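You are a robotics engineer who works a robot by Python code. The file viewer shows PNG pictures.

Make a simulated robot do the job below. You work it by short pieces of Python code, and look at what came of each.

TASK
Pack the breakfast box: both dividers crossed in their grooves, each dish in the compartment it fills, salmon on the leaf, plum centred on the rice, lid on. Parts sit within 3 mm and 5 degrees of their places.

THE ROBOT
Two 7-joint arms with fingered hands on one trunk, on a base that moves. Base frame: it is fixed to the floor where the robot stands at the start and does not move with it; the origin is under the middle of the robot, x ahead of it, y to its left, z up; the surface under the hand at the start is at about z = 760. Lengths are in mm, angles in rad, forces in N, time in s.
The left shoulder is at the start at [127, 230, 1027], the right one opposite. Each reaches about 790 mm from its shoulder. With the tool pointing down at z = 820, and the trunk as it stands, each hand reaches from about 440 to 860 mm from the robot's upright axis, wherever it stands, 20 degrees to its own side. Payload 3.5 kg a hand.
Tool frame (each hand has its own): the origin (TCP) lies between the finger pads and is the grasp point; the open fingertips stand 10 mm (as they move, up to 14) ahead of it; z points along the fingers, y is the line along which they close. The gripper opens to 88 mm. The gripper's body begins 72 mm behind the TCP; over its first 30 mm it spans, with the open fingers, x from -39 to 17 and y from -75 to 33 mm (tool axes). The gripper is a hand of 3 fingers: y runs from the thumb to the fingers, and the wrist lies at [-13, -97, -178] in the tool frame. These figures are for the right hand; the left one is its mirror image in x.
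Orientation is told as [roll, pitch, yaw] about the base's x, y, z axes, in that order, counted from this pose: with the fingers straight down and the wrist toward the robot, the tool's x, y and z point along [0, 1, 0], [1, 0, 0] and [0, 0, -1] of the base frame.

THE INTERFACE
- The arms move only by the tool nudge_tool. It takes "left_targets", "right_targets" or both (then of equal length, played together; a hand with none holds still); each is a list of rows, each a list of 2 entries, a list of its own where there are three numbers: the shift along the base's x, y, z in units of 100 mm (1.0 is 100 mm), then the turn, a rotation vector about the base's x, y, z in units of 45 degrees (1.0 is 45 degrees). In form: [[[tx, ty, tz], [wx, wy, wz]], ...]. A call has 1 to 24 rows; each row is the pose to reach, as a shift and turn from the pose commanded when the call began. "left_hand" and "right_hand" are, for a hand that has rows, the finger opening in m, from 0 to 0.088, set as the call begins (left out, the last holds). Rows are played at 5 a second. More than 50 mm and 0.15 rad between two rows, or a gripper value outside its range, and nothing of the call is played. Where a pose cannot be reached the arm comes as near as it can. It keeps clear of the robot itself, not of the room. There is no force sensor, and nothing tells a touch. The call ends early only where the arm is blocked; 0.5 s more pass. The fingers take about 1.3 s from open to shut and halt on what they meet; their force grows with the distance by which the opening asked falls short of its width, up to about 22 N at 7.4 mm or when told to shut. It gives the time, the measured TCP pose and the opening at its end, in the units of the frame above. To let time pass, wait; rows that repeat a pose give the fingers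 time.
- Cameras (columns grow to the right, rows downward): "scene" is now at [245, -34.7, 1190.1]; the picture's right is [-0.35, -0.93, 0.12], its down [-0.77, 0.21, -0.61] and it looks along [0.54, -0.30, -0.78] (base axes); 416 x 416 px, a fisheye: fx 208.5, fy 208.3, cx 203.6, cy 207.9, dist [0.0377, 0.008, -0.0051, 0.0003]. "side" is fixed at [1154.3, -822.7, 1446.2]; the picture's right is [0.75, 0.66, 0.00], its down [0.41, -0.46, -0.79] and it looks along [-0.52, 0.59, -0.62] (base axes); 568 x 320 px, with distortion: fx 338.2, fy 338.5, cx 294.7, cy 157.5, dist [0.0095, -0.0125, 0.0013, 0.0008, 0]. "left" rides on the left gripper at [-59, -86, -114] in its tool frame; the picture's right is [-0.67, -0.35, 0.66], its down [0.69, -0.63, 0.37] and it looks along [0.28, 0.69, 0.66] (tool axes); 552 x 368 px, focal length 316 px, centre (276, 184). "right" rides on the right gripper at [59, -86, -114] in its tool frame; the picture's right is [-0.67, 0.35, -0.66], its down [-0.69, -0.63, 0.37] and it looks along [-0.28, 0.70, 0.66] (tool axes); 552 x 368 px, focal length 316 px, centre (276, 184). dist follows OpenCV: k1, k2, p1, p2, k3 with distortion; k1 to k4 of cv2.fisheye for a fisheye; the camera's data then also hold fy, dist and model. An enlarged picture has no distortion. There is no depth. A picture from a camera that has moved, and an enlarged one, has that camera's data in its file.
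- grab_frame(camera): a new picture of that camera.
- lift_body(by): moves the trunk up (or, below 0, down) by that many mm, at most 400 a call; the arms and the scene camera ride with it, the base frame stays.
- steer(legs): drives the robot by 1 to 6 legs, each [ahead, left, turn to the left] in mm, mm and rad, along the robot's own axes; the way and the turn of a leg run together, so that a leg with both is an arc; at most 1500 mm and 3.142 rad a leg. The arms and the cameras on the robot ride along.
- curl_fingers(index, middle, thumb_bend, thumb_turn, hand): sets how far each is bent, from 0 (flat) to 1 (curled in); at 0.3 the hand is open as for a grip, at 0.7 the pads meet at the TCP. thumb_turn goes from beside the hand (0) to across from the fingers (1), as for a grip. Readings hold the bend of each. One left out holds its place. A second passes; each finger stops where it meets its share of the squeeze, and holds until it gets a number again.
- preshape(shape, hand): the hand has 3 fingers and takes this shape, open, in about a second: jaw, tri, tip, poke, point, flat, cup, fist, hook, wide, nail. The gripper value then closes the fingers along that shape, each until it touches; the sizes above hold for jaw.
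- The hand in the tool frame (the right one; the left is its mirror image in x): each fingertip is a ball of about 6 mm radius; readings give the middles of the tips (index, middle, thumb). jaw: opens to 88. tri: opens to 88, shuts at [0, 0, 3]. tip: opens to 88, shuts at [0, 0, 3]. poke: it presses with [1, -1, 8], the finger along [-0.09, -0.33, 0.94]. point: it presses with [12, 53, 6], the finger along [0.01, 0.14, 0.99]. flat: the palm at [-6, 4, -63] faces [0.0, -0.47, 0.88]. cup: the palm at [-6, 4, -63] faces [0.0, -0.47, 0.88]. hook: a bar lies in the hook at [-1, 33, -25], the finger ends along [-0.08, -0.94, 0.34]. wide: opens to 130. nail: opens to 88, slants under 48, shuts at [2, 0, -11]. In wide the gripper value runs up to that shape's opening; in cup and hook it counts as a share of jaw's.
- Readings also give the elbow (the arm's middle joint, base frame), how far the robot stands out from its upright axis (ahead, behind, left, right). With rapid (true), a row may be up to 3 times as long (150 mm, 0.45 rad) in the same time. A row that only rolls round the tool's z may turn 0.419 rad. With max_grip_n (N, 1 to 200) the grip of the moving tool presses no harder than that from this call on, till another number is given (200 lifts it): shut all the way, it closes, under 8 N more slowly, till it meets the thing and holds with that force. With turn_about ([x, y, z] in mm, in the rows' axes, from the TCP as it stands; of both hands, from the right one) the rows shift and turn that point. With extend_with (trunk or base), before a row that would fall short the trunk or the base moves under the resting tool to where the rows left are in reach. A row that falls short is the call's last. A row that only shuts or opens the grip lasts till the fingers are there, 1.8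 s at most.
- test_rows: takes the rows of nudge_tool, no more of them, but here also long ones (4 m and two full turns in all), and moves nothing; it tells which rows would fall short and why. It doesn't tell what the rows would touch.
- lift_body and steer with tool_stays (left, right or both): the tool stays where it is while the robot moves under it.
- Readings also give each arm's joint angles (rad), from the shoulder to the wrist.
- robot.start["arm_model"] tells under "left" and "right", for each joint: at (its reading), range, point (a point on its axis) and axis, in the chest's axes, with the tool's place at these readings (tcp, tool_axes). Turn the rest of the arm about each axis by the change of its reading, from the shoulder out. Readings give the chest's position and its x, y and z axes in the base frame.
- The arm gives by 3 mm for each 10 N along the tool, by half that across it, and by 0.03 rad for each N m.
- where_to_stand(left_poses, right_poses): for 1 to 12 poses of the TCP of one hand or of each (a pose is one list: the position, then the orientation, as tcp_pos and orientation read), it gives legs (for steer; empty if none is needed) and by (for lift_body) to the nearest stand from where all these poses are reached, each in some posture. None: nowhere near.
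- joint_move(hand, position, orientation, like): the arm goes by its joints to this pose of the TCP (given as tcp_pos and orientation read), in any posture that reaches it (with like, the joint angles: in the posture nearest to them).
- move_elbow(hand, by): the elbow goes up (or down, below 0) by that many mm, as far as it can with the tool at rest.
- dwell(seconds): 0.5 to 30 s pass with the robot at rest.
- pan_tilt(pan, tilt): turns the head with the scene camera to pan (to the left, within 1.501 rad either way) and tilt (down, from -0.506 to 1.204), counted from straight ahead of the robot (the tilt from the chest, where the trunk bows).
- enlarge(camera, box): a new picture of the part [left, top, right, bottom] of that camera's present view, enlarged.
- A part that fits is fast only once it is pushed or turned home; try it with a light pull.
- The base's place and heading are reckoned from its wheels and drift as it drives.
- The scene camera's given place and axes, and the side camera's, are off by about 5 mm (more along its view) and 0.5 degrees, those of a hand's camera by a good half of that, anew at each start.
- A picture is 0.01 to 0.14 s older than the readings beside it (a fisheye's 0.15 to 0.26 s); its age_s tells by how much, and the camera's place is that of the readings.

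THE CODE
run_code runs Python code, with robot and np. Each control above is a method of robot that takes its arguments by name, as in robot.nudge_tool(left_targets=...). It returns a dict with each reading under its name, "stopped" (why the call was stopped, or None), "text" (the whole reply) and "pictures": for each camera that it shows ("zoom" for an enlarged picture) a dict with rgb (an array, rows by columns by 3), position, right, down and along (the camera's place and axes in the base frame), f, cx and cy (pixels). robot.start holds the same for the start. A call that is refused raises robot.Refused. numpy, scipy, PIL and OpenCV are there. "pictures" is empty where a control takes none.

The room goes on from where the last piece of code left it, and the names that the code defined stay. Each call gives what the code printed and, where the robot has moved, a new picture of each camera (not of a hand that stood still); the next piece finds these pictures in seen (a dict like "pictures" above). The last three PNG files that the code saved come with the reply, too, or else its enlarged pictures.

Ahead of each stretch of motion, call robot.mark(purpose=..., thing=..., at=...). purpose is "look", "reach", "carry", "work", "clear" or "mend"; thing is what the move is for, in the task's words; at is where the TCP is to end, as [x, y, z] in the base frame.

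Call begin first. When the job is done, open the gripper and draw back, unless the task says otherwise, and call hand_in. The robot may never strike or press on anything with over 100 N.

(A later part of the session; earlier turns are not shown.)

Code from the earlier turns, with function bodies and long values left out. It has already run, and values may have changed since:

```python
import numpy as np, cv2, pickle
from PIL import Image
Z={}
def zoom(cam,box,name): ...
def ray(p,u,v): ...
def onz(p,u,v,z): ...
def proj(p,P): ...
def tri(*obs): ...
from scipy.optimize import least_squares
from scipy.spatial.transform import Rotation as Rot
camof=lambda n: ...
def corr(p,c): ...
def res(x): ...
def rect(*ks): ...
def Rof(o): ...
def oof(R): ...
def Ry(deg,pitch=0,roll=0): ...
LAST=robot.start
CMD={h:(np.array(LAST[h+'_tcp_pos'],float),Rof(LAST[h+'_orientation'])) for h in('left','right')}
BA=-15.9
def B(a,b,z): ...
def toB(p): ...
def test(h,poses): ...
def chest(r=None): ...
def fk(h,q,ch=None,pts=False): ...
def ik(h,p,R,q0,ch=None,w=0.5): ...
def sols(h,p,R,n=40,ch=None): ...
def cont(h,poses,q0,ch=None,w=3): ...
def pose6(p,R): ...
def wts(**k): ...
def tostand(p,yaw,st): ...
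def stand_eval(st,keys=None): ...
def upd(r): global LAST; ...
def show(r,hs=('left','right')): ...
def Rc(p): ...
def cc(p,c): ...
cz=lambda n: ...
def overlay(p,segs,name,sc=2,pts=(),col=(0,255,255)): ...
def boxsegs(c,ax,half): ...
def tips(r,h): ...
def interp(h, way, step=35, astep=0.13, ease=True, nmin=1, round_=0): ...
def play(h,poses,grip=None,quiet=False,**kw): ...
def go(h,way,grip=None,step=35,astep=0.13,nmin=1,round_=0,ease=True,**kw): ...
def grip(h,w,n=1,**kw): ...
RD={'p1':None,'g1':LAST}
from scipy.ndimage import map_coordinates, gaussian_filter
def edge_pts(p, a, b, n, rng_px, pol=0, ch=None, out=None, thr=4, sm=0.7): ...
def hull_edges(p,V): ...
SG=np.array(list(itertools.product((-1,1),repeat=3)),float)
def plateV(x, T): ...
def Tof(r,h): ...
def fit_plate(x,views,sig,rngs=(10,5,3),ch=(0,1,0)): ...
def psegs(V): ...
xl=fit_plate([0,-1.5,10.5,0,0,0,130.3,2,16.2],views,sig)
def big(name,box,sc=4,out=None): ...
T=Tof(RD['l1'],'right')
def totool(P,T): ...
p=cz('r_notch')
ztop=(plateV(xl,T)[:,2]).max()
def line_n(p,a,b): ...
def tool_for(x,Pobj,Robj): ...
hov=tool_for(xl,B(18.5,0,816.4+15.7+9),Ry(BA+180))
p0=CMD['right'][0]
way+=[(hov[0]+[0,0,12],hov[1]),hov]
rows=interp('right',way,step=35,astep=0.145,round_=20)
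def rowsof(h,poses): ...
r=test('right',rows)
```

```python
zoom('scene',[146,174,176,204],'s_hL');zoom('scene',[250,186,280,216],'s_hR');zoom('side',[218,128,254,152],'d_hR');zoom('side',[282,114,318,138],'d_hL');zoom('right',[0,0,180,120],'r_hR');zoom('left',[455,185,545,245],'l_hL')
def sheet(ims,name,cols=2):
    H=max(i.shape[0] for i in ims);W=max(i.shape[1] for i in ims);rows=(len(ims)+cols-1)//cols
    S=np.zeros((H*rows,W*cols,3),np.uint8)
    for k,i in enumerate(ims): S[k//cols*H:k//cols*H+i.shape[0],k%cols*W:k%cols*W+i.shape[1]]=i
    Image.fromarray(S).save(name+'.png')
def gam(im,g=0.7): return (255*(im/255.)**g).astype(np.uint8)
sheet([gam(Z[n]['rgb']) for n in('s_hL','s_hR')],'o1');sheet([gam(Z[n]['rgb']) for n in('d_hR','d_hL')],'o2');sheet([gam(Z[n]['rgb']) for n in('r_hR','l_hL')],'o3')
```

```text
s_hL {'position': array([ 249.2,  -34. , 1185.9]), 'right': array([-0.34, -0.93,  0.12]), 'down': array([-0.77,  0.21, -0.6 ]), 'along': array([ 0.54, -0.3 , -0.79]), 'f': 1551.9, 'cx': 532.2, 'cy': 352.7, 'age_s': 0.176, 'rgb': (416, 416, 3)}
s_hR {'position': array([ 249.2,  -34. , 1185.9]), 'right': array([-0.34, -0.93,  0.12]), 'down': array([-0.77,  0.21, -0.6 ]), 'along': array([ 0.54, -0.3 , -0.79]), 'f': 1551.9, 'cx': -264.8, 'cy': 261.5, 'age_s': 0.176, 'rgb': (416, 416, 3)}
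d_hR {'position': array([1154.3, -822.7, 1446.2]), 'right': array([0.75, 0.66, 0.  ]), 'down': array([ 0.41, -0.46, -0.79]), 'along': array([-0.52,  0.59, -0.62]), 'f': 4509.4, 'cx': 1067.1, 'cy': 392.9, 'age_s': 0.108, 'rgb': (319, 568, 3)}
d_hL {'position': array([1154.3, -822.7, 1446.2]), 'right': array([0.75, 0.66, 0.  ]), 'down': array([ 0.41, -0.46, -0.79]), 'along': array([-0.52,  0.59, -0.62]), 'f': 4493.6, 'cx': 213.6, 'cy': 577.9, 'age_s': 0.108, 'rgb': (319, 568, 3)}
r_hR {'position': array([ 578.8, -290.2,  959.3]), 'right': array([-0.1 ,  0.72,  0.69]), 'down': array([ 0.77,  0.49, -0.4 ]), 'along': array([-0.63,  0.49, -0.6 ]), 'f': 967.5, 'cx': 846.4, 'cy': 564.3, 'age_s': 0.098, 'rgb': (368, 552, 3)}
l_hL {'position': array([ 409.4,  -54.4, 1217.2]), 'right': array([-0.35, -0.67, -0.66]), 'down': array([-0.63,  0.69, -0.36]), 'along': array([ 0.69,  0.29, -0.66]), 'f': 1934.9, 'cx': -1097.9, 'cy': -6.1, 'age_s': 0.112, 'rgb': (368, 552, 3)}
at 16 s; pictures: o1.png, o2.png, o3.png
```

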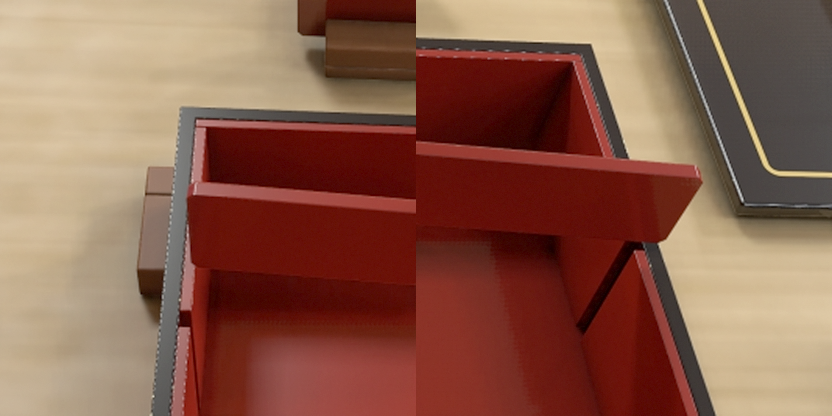

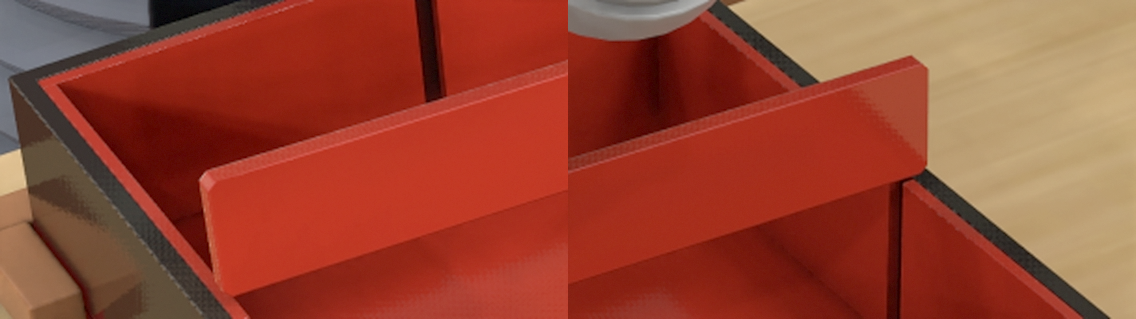

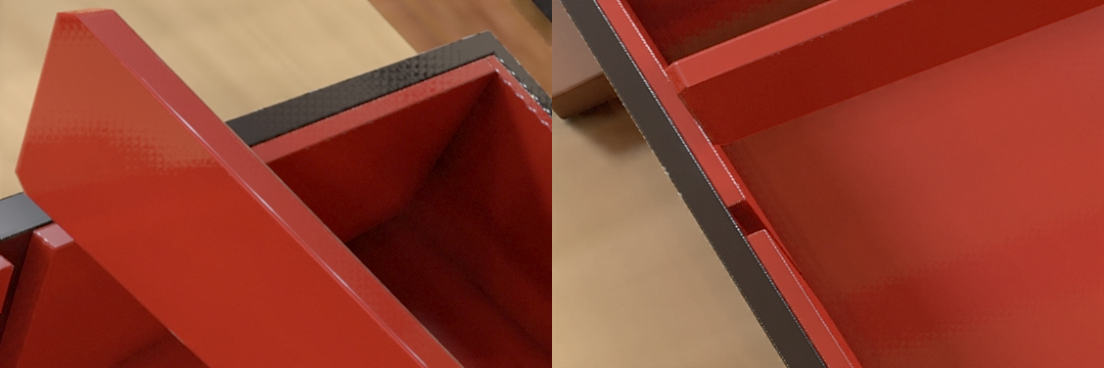

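```python
# box model in its own frame (x=e1,y=e2,z up from the rim)
BD=dict(a=106.6,b=136.6,ai=101.6,bi=131.6,al=98.2,bl=128.2,g1=18.5,g2=-27.7,gw=3.2,dep=48.4,dl=0.3)
BX=np.array([488.1,-200.1,816.4,np.radians(-15.9)])
def boxT(bx): return np.array(bx[:3]),Rot.from_rotvec([0,0,bx[3]]).as_matrix()
def box_edges(D):
    E=[]
    def rect(a,b,z,ch,pol,tag):
        c=[(a,b),(a,-b),(-a,-b),(-a,b)]
        for i in range(4): E.append((np.r_[c[i],z],np.r_[c[(i+1)%4],z],ch,pol,tag))
    rect(D['a'],D['b'],0,(1,0,-1),1,'rim');rect(D['ai'],D['bi'],0,(1,-1,0),-1,'rim')
    for s in(-1,1):
        for w in(-1,1):
            E.append((np.array([D['g1']+w*D['gw'],s*D['bl'],-1.5]),np.array([D['g1']+w*D['gw'],s*D['bl'],-46]),(1,0,0),(0,-s,0,w,0,0),'gr'))
            E.append((np.array([s*D['al'],D['g2']+w*D['gw'],-1.5]),np.array([s*D['al'],D['g2']+w*D['gw'],-46]),(1,0,0),(-s,0,0,0,w,0),'gr'))
            E.append((np.array([D['g1']+w*D['gw'],s*(D['bl']+1),-D['dl']]),np.array([D['g1']+w*D['gw'],s*(D['bi']-1),-D['dl']]),(1,0,0),(0,0,1,w,0,0),'gt'))
            E.append((np.array([s*(D['al']+1),D['g2']+w*D['gw'],-D['dl']]),np.array([s*(D['ai']-1),D['g2']+w*D['gw'],-D['dl']]),(1,0,0),(0,0,1,0,w,0),'gt'))
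    return E
def inhull(uv,hull,m=3): return cv2.pointPolygonTest(hull,(float(uv[0]),float(uv[1])),True)>-m
def meas_box(p,bx,D,rg,occ=()):
    o,R=boxT(bx);M=[];cam=(p['position']-o)@R
    hs=[cv2.convexHull(proj(p,V).astype(np.float32)) for V in occ]
    for k,(a,b,ch,pol,tag) in enumerate(box_edges(D)):
        A,Bb=o+R@a,o+R@b
        if tag=='rim':
            mid=(a+b)/2;nrm=np.r_[mid[:2]/np.linalg.norm(mid[:2]),0]; n=int(np.linalg.norm(a-b)/4); pl=pol; side=nrm
        else:
            nrm=np.array(pol[:3],float);side=np.array(pol[3:],float);pl=1;n=14 if tag=='gr' else 2
            v=cam-a
            if v@nrm/np.linalg.norm(v)<0.15: continue
        for t in (np.arange(n)+.5)/n:
            q=a+(b-a)*t;P=o+R@q
            if (P-p['position'])@p['along']<20: continue
            uv=proj(p,P)
            if not(3<uv[0]<p['rgb'].shape[1]-3 and 3<uv[1]<p['rgb'].shape[0]-3): continue
            if any(inhull(uv,h) for h in hs): continue
            if tag=='gr':
                x=q+(cam-q)*(0-q[2])/(cam[2]-q[2])
                if abs(x[0])>D['al']-.3 or abs(x[1])>D['bl']-.3: continue
            d=(Bb-A)/np.linalg.norm(Bb-A)
            r=edge_pts(p,P-d*.5,P+d*.5,1,min(rg,4) if tag!='rim' else rg,pl,ch,proj(p,P-R@side),thr=8)
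            if r: M.append((k,t,r[0][1],r[0][2]))
    return M
def res_box(p,M,bx,D):
    if not M: return np.zeros(0)
    o,R=boxT(bx);E=box_edges(D)
    P=np.array([E[k][0]+(E[k][1]-E[k][0])*t for k,t,_,_ in M])@R.T+o
    return ((proj(p,P)-np.array([m[2] for m in M]))*np.array([m[3] for m in M])).sum(1)
def plateW(y,half): return (SG*half)@Rot.from_rotvec(y[3:6]).as_matrix().T@y_R.T+y[:3]
PE=[(i,j) for i in range(8) for j in range(i) if (SG[i]!=SG[j]).sum()==1 and SG[i][1]==SG[j][1]]
def meas_plate(p,V,rg,skip=30):
    M=[];c=V.mean(0);ax=[V[4]-V[0],V[2]-V[0],V[1]-V[0]];ax=[a/np.linalg.norm(a) for a in ax]
    for i,j in PE:
        v=p['position']-(V[i]+V[j])/2;v/=np.linalg.norm(v)
        f=[SG[i][k]*ax[k]@v for k in range(3) if SG[i][k]==SG[j][k]]
        if max(f)<0.03: continue
        sil=min(f)<0.12; L=np.linalg.norm(V[i]-V[j])
        if not sil and L<60: continue
        for t,uv,nn,m in edge_pts(p,V[i],V[j],int(L/3) if L>60 else 16,rg,thr=7):
            if min(t,1-t)*L>3.5 and (L<60 or abs(t-.5)*L>skip): M.append((i,j,t,uv,nn))
    return M
def res_plate(p,M,V):
    if not M: return np.zeros(0)
    P=np.array([V[i]+(V[j]-V[i])*t for i,j,t,_,_ in M])
    return ((proj(p,P)-np.array([m[3] for m in M]))*np.array([m[4] for m in M])).sum(1)
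def pert(p,d):
    q=cc(p,d);return q
def joint_fit(names,y,half,pts=(),rgs=(6,4,3),fitD=(),plate=True,meas=meas_plate,resf=res_plate,Vf=None):
    Vf=Vf or (lambda y:plateW(y,half))
    cs=sorted(set(n[0] for n in names));D=dict(BD);base={n:cz(n) for n in names}
    for n in names:
        base[n]['_f0.7']=gaussian_filter(base[n]['rgb'].astype(float),(.7,.7,0))
    x=np.r_[y,np.zeros(6*len(cs)),[D[k] for k in fitD]];x0=x.copy()
    sg=np.r_[[5,5,5,.1,.1,.1],np.tile([1,1,1,.003,.003,.003],len(cs)),[0.7]*len(fitD)]
    def un(x):
        d=dict(D);d.update(zip(fitD,x[6+6*len(cs):]))
        return Vf(x[:6]),{n:cc(base[n],x[6+6*cs.index(n[0]):12+6*cs.index(n[0])]) for n in names},d
    for it,rg in enumerate(rgs):
        V,P,d=un(x)
        MB={n:meas_box(P[n],BX,d,rg+(3 if it==0 else 0),[V] if plate else []) for n in names}
        MP={n:(meas(P[n],V,rg) if plate and (it>0 or not pts) else []) for n in names}
        def f(x):
            V,P,d=un(x);r=[res_box(P[n],MB[n],BX,d) for n in names]+[resf(P[n],MP[n],V) for n in names]
            if it==0:
                for n,u,v,loc in pts: r.append((proj(P[n],x[:3]+y_R@Rot.from_rotvec(x[3:6]).as_matrix()@np.array(loc))-[u,v])*0.3)
            return np.r_[np.concatenate(r),(x-x0)/sg*0.7]
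        s=least_squares(f,x,loss='soft_l1' if it==0 else 'cauchy',f_scale=0.7,x_scale=sg,max_nfev=40);x=s.x
    V,P,d=un(x)
    for n in names: print(n,len(MB[n]),np.median(np.abs(res_box(P[n],MB[n],BX,d))).round(2) if MB[n] else '',len(MP[n]),np.median(np.abs(resf(P[n],MP[n],V))).round(2) if MP[n] else '',end=' | ')
    print();print({c:np.r_[x[6+6*i:9+6*i],np.degrees(x[9+6*i:12+6*i])].round(2).tolist() for i,c in enumerate(cs)},{k:round(d[k],2) for k in fitD})
    return x[:6],V,P,d
def ovsheet(P,names,segs,out,cols=2,sc=1.5):
    ims=[]
    for n in names:
        q=dict(P[n]);q['rgb']=gam(q['rgb']);overlay(q,segs,'tmp',sc=sc);ims.append(np.array(Image.open('tmp.png')))
    import os;os.remove('tmp.png');sheet(ims,out,cols)
def bsegs(D=None):
    o,R=boxT(BX);return [(o+R@a,o+R@b) for a,b,*_ in box_edges(D or BD)]
def report_plate(V):
    for nm,i,j in(('bottom -x',1,3),('bottom +x',5,7),('top -x',0,2),('top +x',4,6)): print(nm,toB((V[i]+V[j])/2))
y_R=Ry(BA+180);halfL=np.array([130.4,2.5,15.8])
pts=[('s_hR',281,165,(128.3,-2.5,-15.8)),('d_hR',204,170,(128.3,2.5,-15.8)),('r_hR',57,12,(128.3,-2.5,-15.8)),('r_hR',84,9,(128.3,2.5,-15.8)),('r_hR',17,173,(130.4,-2.5,13.8)),('d_hR',228,296,(128.3,-2.5,15.8)),
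('s_hL',195,183,(-128.3,-2.5,-15.8)),('d_hL',344,56,(-128.3,2.5,-15.8)),('l_hL',123,62,(-128.3,-2.5,-15.8)),('l_hL',134,87,(-128.3,2.5,-15.8)),('l_hL',165,146,(-128.3,2.5,15.8)),('s_hL',197,267,(-128.3,2.5,15.8))]
zoom('scene',[140,200,215,275],'s_hNL');zoom('scene',[212,200,287,275],'s_hNR');zoom('side',[228,140,330,178],'d_hF')
nm=['s_hL','s_hR','s_hNL','s_hNR','d_hR','d_hL','d_hF','r_hR','r_h1','l_hL']
import time;t0=time.time()
y,V,P,d=joint_fit(nm,np.r_[B(18.5,0,841),0,0,0],halfL,pts,fitD=('a','b','ai','bi','al','bl','g1','g2','gw','dl'))
print(time.time()-t0,toB(y[:3]),np.degrees(y[3:]));report_plate(V)
sg_=psegs(V)+bsegs(d)
ovsheet(P,['s_hL','s_hR'],sg_,'o1');ovsheet(P,['d_hR','d_hL'],sg_,'o2');ovsheet(P,['r_hR','l_hL'],sg_,'o3')
```

```text
s_hNL {'position': array([ 249.2,  -34. , 1185.9]), 'right': array([-0.34, -0.93,  0.12]), 'down': array([-0.77,  0.21, -0.6 ]), 'along': array([ 0.54, -0.3 , -0.79]), 'f': 1090.9, 'cx': 353.7, 'cy': 42.5, 'age_s': 0.176, 'rgb': (416, 416, 3)}
s_hNR {'position': array([ 249.2,  -34. , 1185.9]), 'right': array([-0.34, -0.93,  0.12]), 'down': array([-0.77,  0.21, -0.6 ]), 'along': array([ 0.54, -0.3 , -0.79]), 'f': 1057.5, 'cx': -42.9, 'cy': 44.1, 'age_s': 0.176, 'rgb': (416, 416, 3)}
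d_hF {'position': array([1154.3, -822.7, 1446.2]), 'right': array([0.75, 0.66, 0.  ]), 'down': array([ 0.41, -0.46, -0.79]), 'along': array([-0.52,  0.59, -0.62]), 'f': 1884.4, 'cx': 371.4, 'cy': 151.0, 'age_s': 0.108, 'rgb': (319, 568, 3)}
s_hL 97 0.15 68 0.28 | s_hR 114 0.15 85 0.37 | s_hNL 99 0.15 0  | s_hNR 164 0.1 23 0.28 | d_hR 85 0.13 33 0.84 | d_hL 86 0.21 94 0.96 | d_hF 205 0.14 57 0.96 | r_hR 49 0.22 18 0.85 | r_h1 155 0.36 52 1.24 | l_hL 43 0.24 49 0.28 | 
{'d': [-0.48, -0.82, 0.21, -0.02, 0.02, 0.04], 'l': [-0.17, -3.02, -13.92, -0.05, -0.93, 0.4], 'r': [15.66, -3.16, 2.21, -0.56, -3.88, -0.99], 's': [0.47, 1.42, -0.65, 0.13, -0.03, 0.03]} {'a': np.float64(107.33), 'b': np.float64(137.17), 'ai': np.float64(101.69), 'bi': np.float64(131.62), 'al': np.float64(98.24), 'bl': np.float64(128.26), 'g1': np.float64(17.94), 'g2': np.float64(-28.03), 'gw': np.float64(3.07), 'dl': np.float64(-0.04)}
19.811400413513184 [ 21.19  -3.12 843.11] [-0.08  0.08  4.43]
bottom -x [ 31.24 126.87 827.13]
bottom +x [  11.09 -133.15  827.49]
top -x [ 31.29 126.91 858.73]
top +x [  11.14 -133.11  859.09]
at 16 s; pictures: o1.png, o2.png, o3.png
```

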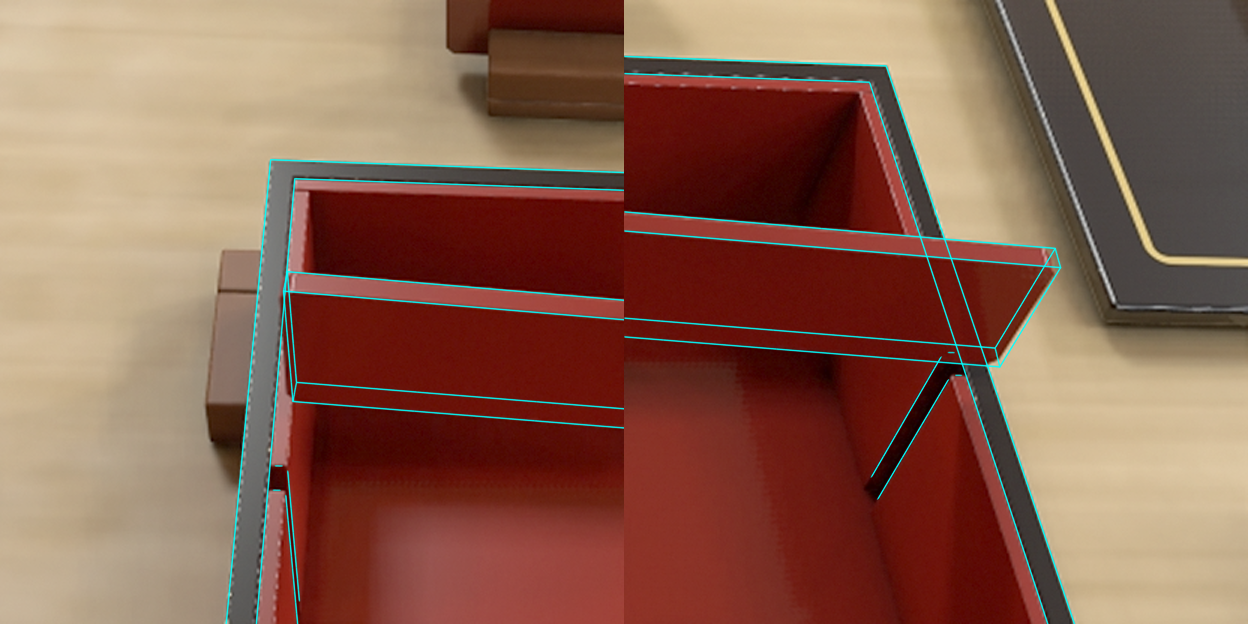

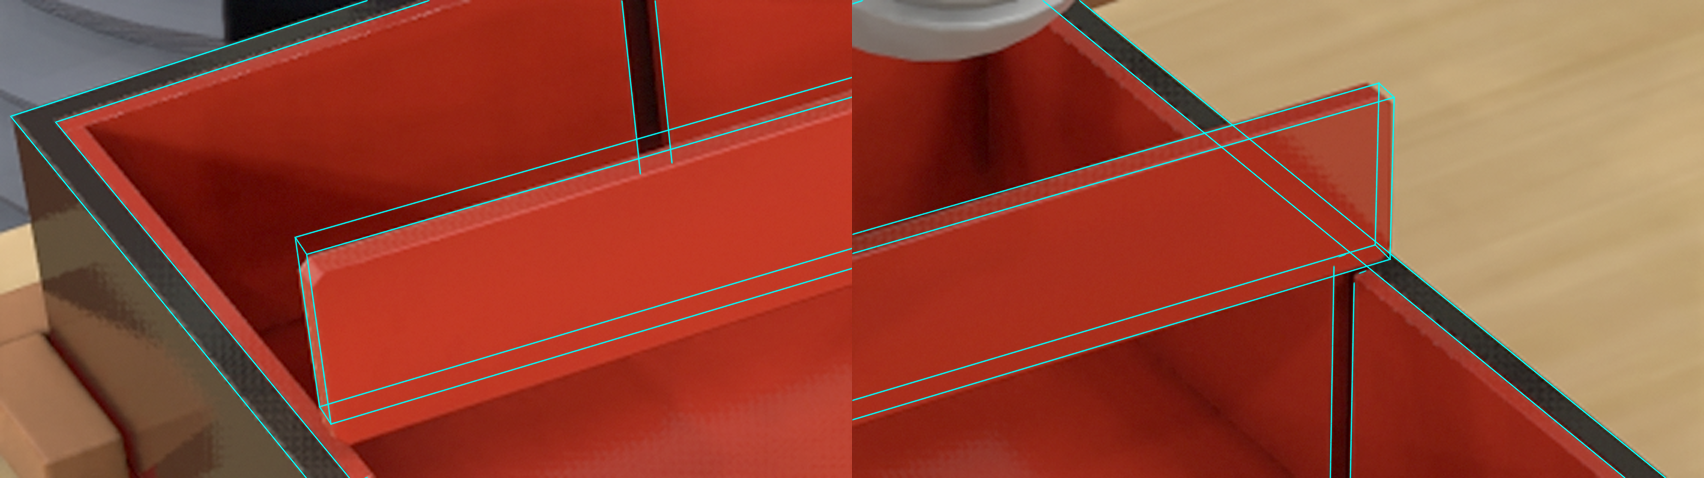

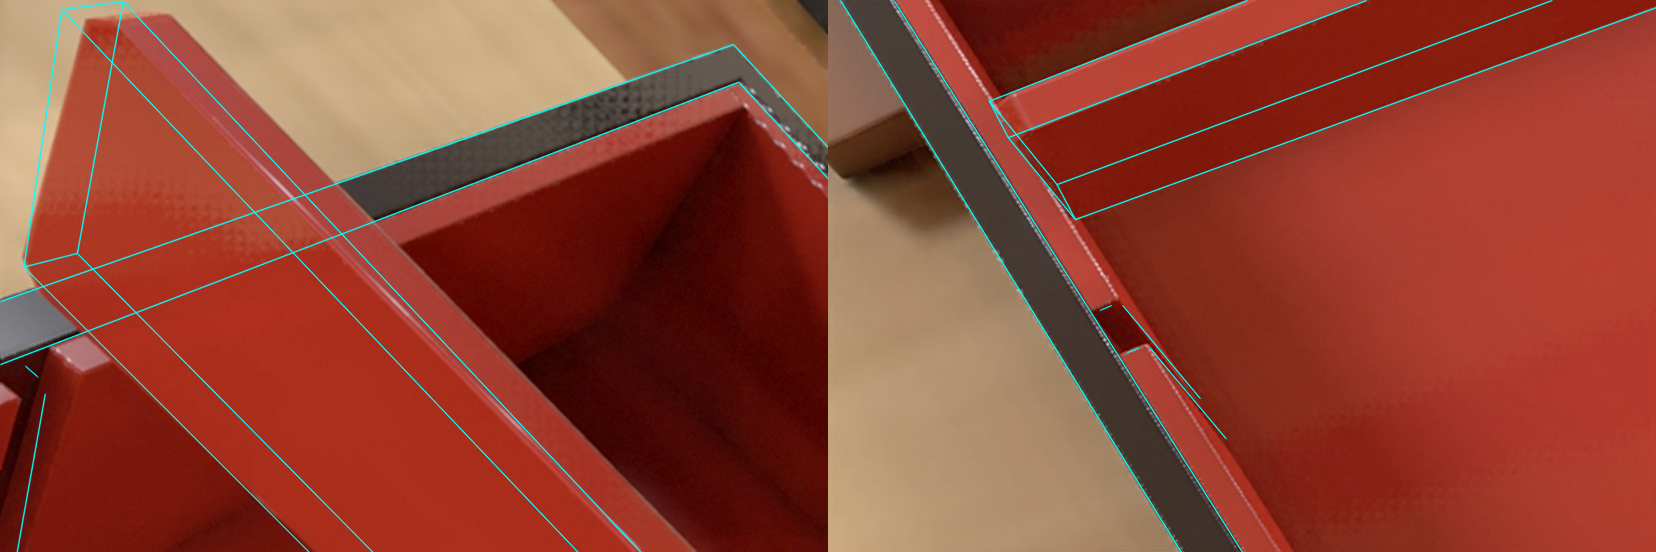

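```python
def zoom(cam,box,name):
    r=robot.enlarge(camera=cam,box=box); p=r['pictures']['zoom']; Z[name]=p; return p
def rob(r,c): return np.sign(r)*c*np.sqrt(np.log1p((r/c)**2))
def joint_fit(names,y,half,pts=(),rgs=(6,4,3),fitD=(),plate=True,meas=meas_plate,resf=res_plate,Vf=None,bpts=(),cs_sig=(1.2,.004),verbose=True):
    Vf=Vf or (lambda y:plateW(y,half))
    cs=sorted(set(n[0] for n in names));D=dict(BD);base={n:cz(n) for n in names}
    for n in names: base[n]['_f0.7']=gaussian_filter(base[n]['rgb'].astype(float),(.7,.7,0))
    x=np.r_[y,np.zeros(6*len(cs)),[D[k] for k in fitD]];x0=x.copy()
    sg=np.r_[[8,8,8,.1,.1,.1],np.tile([cs_sig[0]]*3+[cs_sig[1]]*3,len(cs)),[0.7]*len(fitD)]
    def un(x):
        d=dict(D);d.update(zip(fitD,x[6+6*len(cs):]))
        return Vf(x[:6]),{n:cc(base[n],x[6+6*cs.index(n[0]):12+6*cs.index(n[0])]) for n in names},d
    sched=([None] if pts else [])+list(rgs)
    for it,rg in enumerate(sched):
        V,P,d=un(x)
        MB={n:(meas_box(P[n],BX,d,rg+2,[V] if plate else []) if rg else []) for n in names}
        MP={n:(meas(P[n],V,rg) if plate and rg and (it>1 or not pts) else []) for n in names}
        def f(x):
            V,P,d=un(x);r=[rob(res_box(P[n],MB[n],BX,d),1)*.5 for n in names]+[rob(resf(P[n],MP[n],V),1)*.5 for n in names]
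            for n,u,v,loc in pts: r.append(rob(proj(P[n],x[:3]+y_R@Rot.from_rotvec(x[3:6]).as_matrix()@np.array(loc))-[u,v],3)*0.6)
            o,R=boxT(BX)
            for n,u,v,loc in bpts: r.append(rob(proj(P[n],o+R@np.array(loc))-[u,v],3)*0.6)
            return np.r_[np.concatenate(r),(x-x0)/sg]
        s=least_squares(f,x,x_scale=sg,max_nfev=25);x=s.x
    V,P,d=un(x)
    if verbose:
        for n in names: print(n,len(MB[n]),np.median(np.abs(res_box(P[n],MB[n],BX,d))).round(2) if MB[n] else '',len(MP[n]),np.median(np.abs(resf(P[n],MP[n],V))).round(2) if MP[n] else '',end=' | ')
        print();print({c:np.r_[x[6+6*i:9+6*i],np.degrees(x[9+6*i:12+6*i])].round(2).tolist() for i,c in enumerate(cs)},{k:round(float(d[k]),2) for k in fitD})
        if pts: print([(proj(P[n],x[:3]+y_R@Rot.from_rotvec(x[3:6]).as_matrix()@np.array(loc))-[u,v]).round(1).tolist() for n,u,v,loc in pts])
    return x[:6],V,P,d
BD.update(a=107.2,b=137.2,ai=101.7,bi=131.7,g1=18.2,g2=-28)
bpts=[('r_hR',490,31,(-107.2,-137.2,0)),('r_hR',494,55,(-101.7,-131.7,0)),('r_hR',33,231,(15,-131.7,0)),('r_hR',51,247,(15,-128.2,0)),('r_hR',13,265,(21.4,-128.2,0)),('l_hL',181,239,(15,131.7,0)) if 0 else ('l_hL',197,236,(15,131.7,0)),('l_hL',178,207,(21.4,131.7,0))]
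y,V,P,d=joint_fit(nm,np.r_[B(18.5,0,841),0,0,0],halfL,pts,bpts=bpts,fitD=('a','b','ai','bi','al','bl','g1','g2','gw','dl'))
print(toB(y[:3]),np.degrees(y[3:]));report_plate(V)
sg_=psegs(V)+bsegs(d)
ovsheet(P,['s_hL','s_hR'],sg_,'o1');ovsheet(P,['d_hR','d_hL'],sg_,'o2');ovsheet(P,['r_hR','l_hL'],sg_,'o3')
```

```text
s_hL 95 0.14 70 0.64 | s_hR 114 0.18 3 2.57 | s_hNL 99 0.11 0  | s_hNR 166 0.15 0  | d_hR 87 0.21 92 0.73 | d_hL 85 0.25 107 0.58 | d_hF 206 0.19 115 0.4 | r_hR 62 0.25 55 0.55 | r_h1 159 0.25 159 0.37 | l_hL 42 0.15 47 0.29 | 
{'d': [-0.32, -1.25, 1.45, -0.04, 0.01, 0.06], 'l': [0.33, -0.22, -0.56, -0.1, -0.04, -0.09], 'r': [-1.31, 0.35, -0.15, 0.18, -0.25, -0.08], 's': [0.36, 1.12, 0.28, 0.09, -0.01, 0.02]} {'a': 107.1, 'b': 136.89, 'ai': 101.47, 'bi': 131.43, 'al': 98.07, 'bl': 128.07, 'g1': 18.0, 'g2': -28.04, 'gw': 3.06, 'dl': 0.05}
[[-5.0, -8.2], [9.2, -0.5], [18.9, 4.7], [31.4, 2.1], [-1.6, -0.8], [10.3, -1.9], [1.7, -0.2], [-0.4, -1.5], [-0.4, -0.0], [2.4, -0.0], [11.5, -2.2], [3.0, 2.0]]
[ 22.99  -2.88 842.66] [ 0.32 -0.23  3.31]
bottom -x [ 30.61 127.36 827.4 ]
bottom +x [  15.55 -133.    826.33]
top -x [ 30.43 127.24 859.  ]
top +x [  15.37 -133.12  857.93]
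at 16 s; pictures: o1.png, o2.png, o3.png
```

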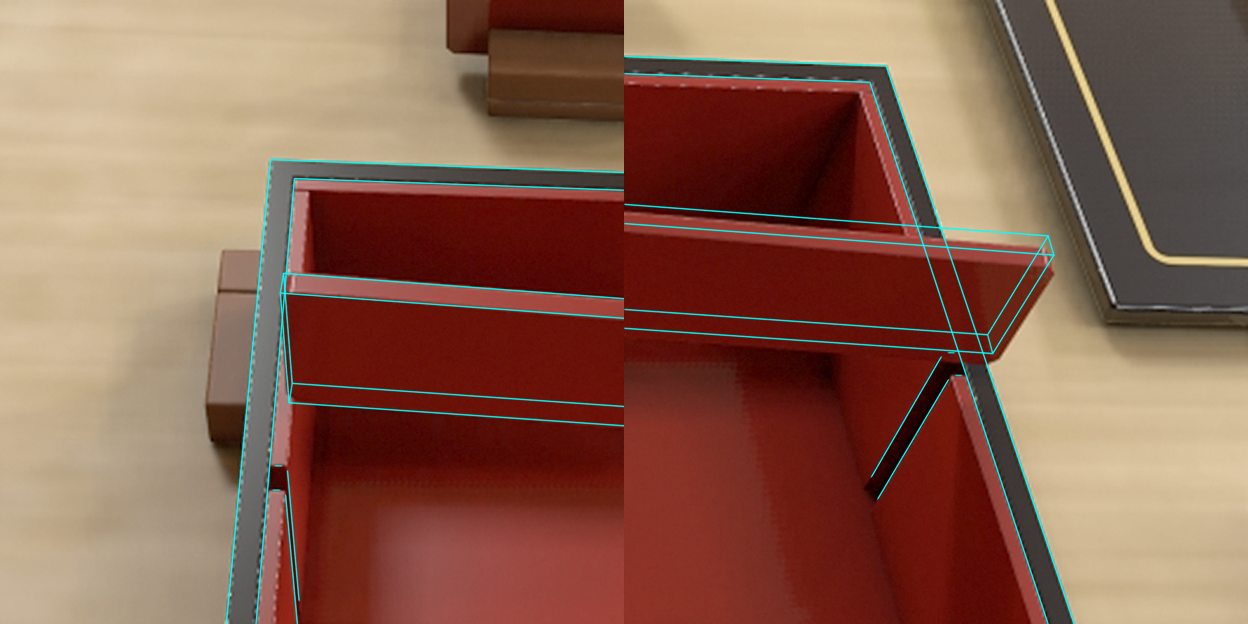

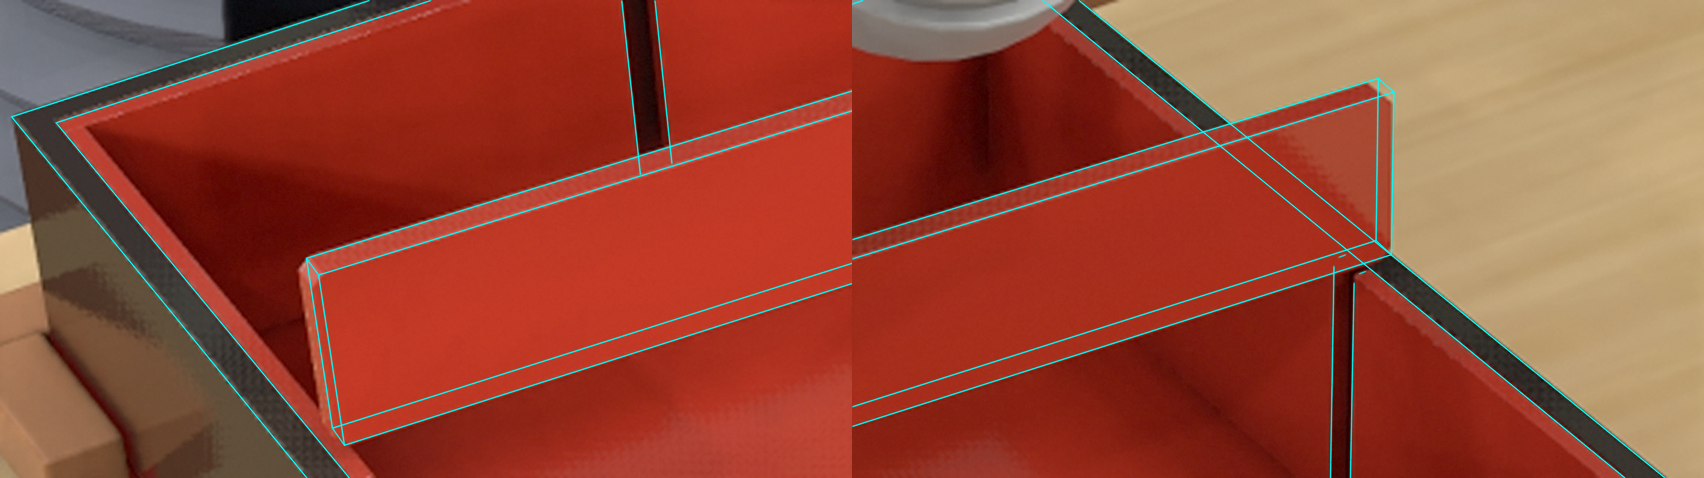

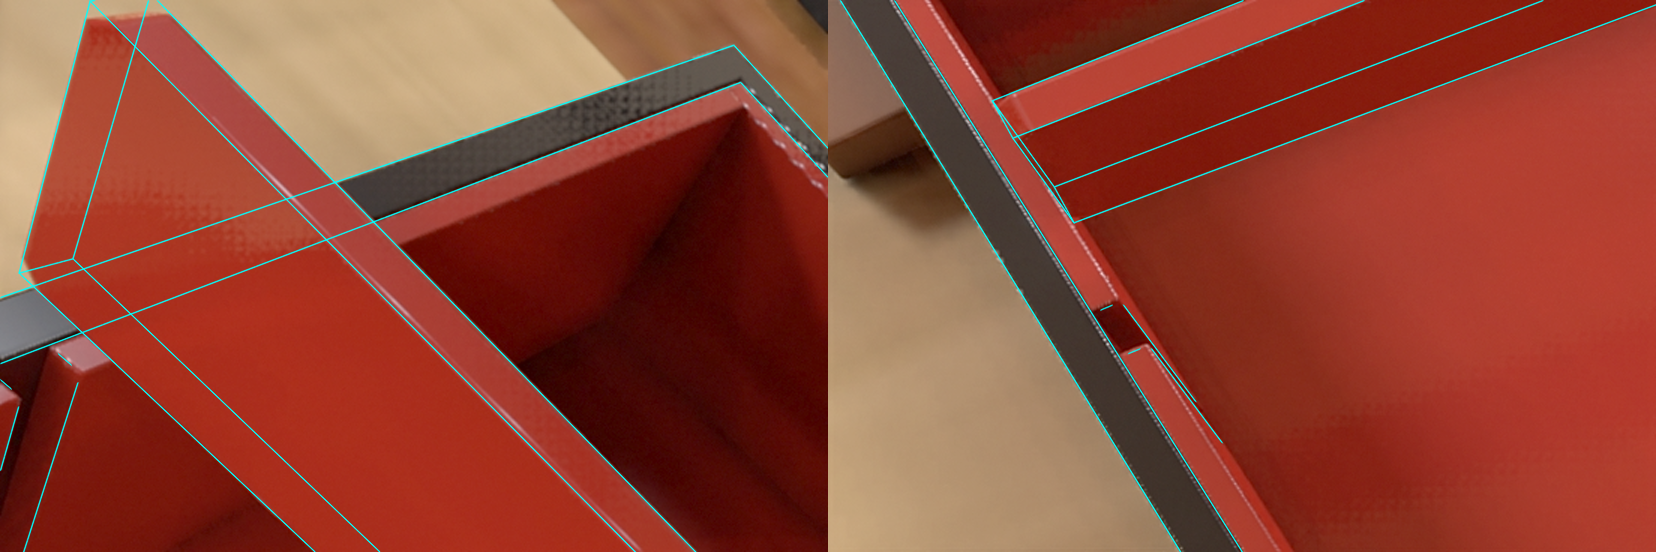

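```python
BD.update(a=107.1,b=137.0,ai=101.5,bi=131.5,al=98.1,bl=128.1,g1=18.0,g2=-28.0,gw=3.1,dl=0.1)
pts=[('s_hR',279,165,(128.3,-2.5,-15.8)),('d_hR',207,170,(128.3,2.5,-15.8)),('r_hR',57,12,(130.4,-2.5,-13.8)),('r_hR',84,10,(128.3,-2.5,-15.8)),('r_hR',113,9,(128.3,2.5,-15.8)),('r_hR',16,173,(130.4,-2.5,13.8)),('d_hR',231,296,(128.3,-2.5,15.8)),('s_hR',244,242,(128.3,2.5,15.8)),
('s_hL',197,183,(-128.3,-2.5,-15.8)),('d_hL',344,56,(-128.3,2.5,-15.8)),('l_hL',123,62,(-128.3,-2.5,-15.8)),('l_hL',136,87,(-128.3,2.5,-15.8)),('l_hL',171,145,(-128.3,2.5,15.8)),('s_hL',200,268,(-128.3,2.5,15.8))]
for a in ([('s_hR',279,165),('r_hR',84,10)],[('d_hR',207,170),('r_hR',113,9)]): 
    q,e=tri(*[(P[n],u,v) for n,u,v in a]);print(toB(q),e)
y,V,P,d=joint_fit(nm,np.r_[B(21,-3,842),0,0,0.07],halfL,pts,bpts=bpts,rgs=(4,3,2.5))
print(toB(y[:3]),np.degrees(y[3:]));report_plate(V)
sg_=psegs(V)+bsegs(d)
ovsheet(P,['s_hL','s_hR'],sg_,'o1');ovsheet(P,['d_hR','d_hL'],sg_,'o2');ovsheet(P,['r_hR','l_hL'],sg_,'o3')
```

```text
[  15.67 -132.02  857.06] [0.2, 0.2]
[  12.01 -131.82  857.25] [0.3, 0.3]
s_hL 96 0.15 68 0.7 | s_hR 114 0.14 2 0.71 | s_hNL 99 0.11 0  | s_hNR 166 0.14 0  | d_hR 88 0.22 94 0.76 | d_hL 88 0.23 107 0.54 | d_hF 206 0.18 112 0.37 | r_hR 61 0.31 56 0.51 | r_h1 159 0.25 161 0.33 | l_hL 42 0.14 46 0.35 | 
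{'d': [-0.61, -1.09, 1.13, -0.03, 0.03, 0.04], 'l': [0.54, -0.33, -0.81, -0.09, -0.09, -0.06], 'r': [-1.29, 0.42, -0.13, 0.22, -0.25, -0.09], 's': [0.19, 0.92, 0.03, 0.07, 0.0, 0.0]} {}
[[-2.9, -7.6], [6.1, -0.6], [-0.2, 1.8], [-8.0, 6.4], [2.6, 1.9], [-0.6, -0.9], [7.3, -1.9], [-4.7, -6.3], [0.4, -0.2], [-0.7, -1.4], [0.2, -0.2], [1.1, -0.2], [6.2, -1.5], [0.6, 0.8]]
[ 22.96  -2.95 842.66] [ 0.38 -0.25  3.33]
bottom -x [ 30.63 127.29 827.47]
bottom +x [  15.5  -133.06  826.26]
top -x [ 30.42 127.16 859.06]
top +x [  15.28 -133.2   857.86]
at 16 s; pictures: o1.png, o2.png, o3.png
```

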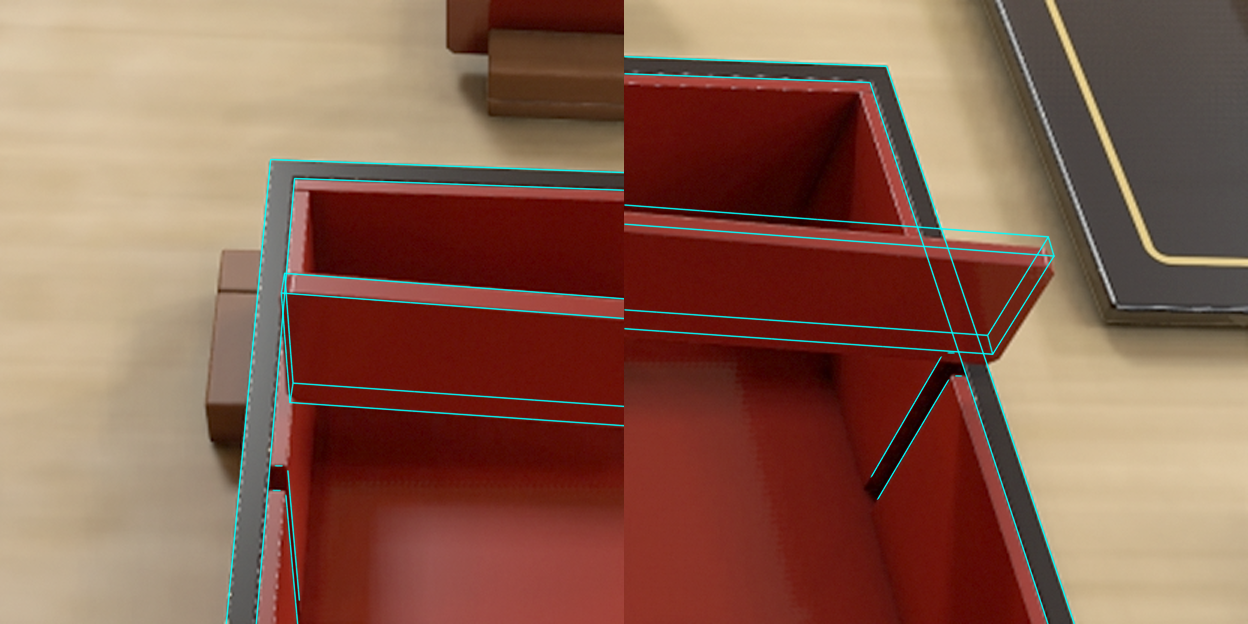

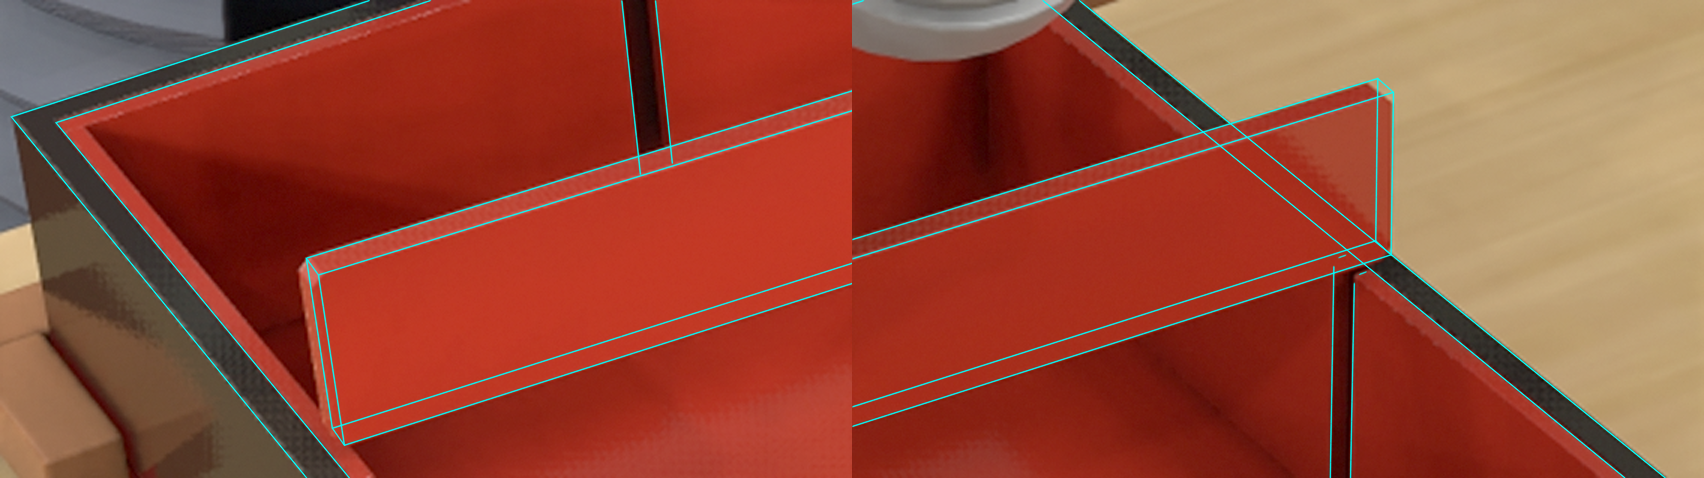

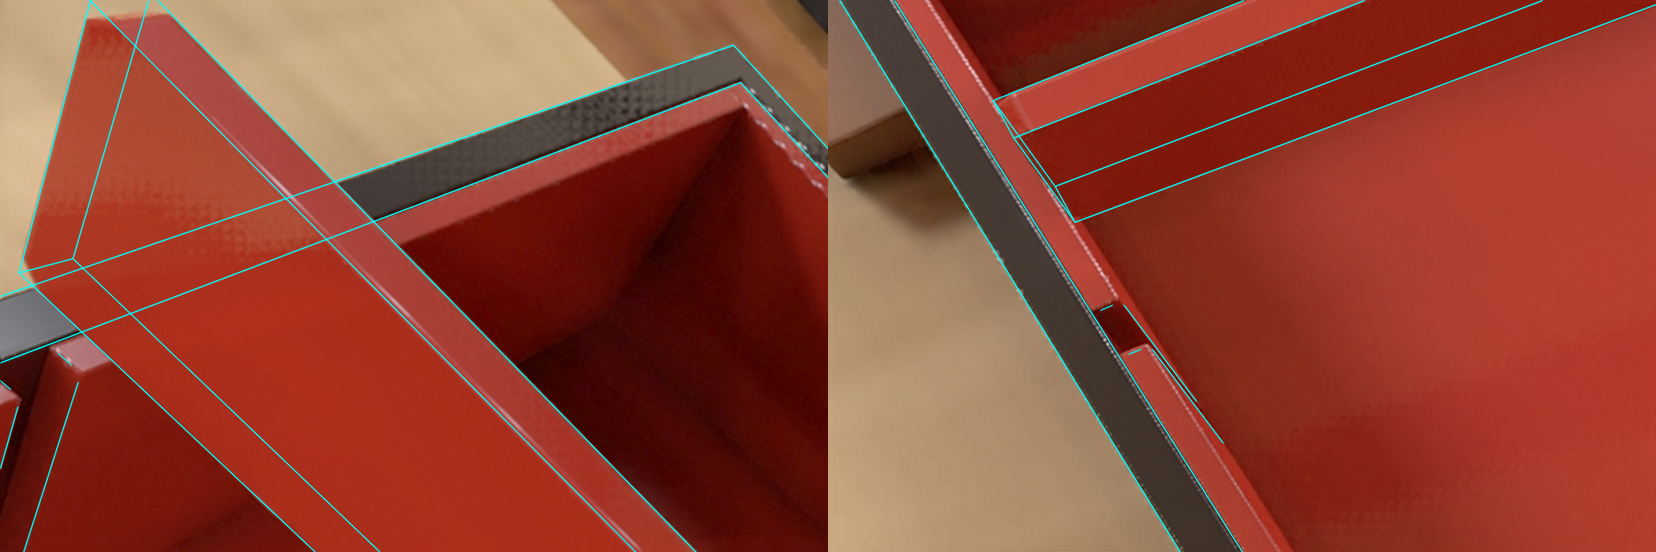

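```python
def corrected(h,y,Pt,Rt=None):
    Rn=y_R@Rot.from_rotvec(y[3:6]).as_matrix(); Rt=y_R if Rt is None else Rt
    Dl=Rt@Rn.T; p,R=CMD[h]
    return Pt+Dl@(p-y[:3]),Dl@R
yy=y.copy(); yy[:3]=B(22.6,-3.4,842.5); yy[5]=np.radians(3.5)
tg=corrected('right',yy,B(18,0,838))
play('right',interp('right',[tg],nmin=3)+[tg])
def shots_long(tag):
    out=[]
    for cam,box,n in[('scene',[146,174,176,204],'s_%sL'),('scene',[250,186,280,216],'s_%sR'),('side',[218,128,254,152],'d_%sR'),('side',[282,114,318,138],'d_%sL'),('right',[0,0,180,120],'r_%sR'),('left',[455,185,545,245],'l_%sL'),('scene',[140,200,215,275],'s_%sNL'),('scene',[212,200,287,275],'s_%sNR'),('side',[228,140,330,178],'d_%sF'),('right',[0,0,552,368],'r_%s1')]:
        zoom(cam,box,n%tag);out.append(n%tag)
    return out
def show3(P,nm,V,d=None):
    sg_=psegs(V)+bsegs(d);ovsheet(P,nm[0:2],sg_,'o1');ovsheet(P,nm[2:4],sg_,'o2');ovsheet(P,nm[4:6],sg_,'o3')
nm=shots_long('i');halfL=np.array([130.9,2.5,15.8])
y,V,P,d=joint_fit(nm,np.r_[B(18,0,838),0,0,0],halfL,rgs=(8,6,4,2.5))
print(toB(y[:3]),np.degrees(y[3:]));report_plate(V);show3(P,nm,V)
```

```text
t 16.9 stopped None
right [501.3, -201.6, 847.8] [-0.23, -4.53, 167.07] open 0.0 q [2.15, 1.04, -1.95, 1.47, -1.26, 2.05, 0.16] tips [[5.9, 2.5, 4.3], [-9.9, 3.3, 4.2], [0.4, -7.9, 2.0]]
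chest [74.6, -1.3, 1005.8] base [0.5, -3.2, 0.002]
s_iL 89 0.08 67 0.38 | s_iR 117 0.14 84 0.24 | d_iR 91 0.18 93 0.84 | d_iL 89 0.28 107 0.5 | r_iR 56 0.2 55 0.75 | l_iL 35 0.18 61 0.26 | s_iNL 97 0.12 14 0.47 | s_iNR 166 0.11 25 0.11 | d_iF 208 0.19 125 0.43 | r_i1 160 0.27 159 0.41 | 
{'d': [-0.38, -0.99, 1.33, -0.02, 0.02, 0.03], 'l': [0.46, 0.04, -0.48, -0.09, -0.06, -0.06], 'r': [-1.35, -0.73, 0.26, -0.14, -0.04, 0.09], 's': [-0.23, 0.75, 0.1, 0.06, -0.0, -0.0]} {}
[ 17.61   0.13 837.89] [0.33 0.15 0.1 ]
bottom -x [ 17.93 130.99 821.75]
bottom +x [  17.47 -130.81  822.43]
top -x [ 17.75 131.07 853.35]
top +x [  17.29 -130.73  854.03]
at 17 s; pictures: scene, right, side, o1.png, o2.png, o3.png
```

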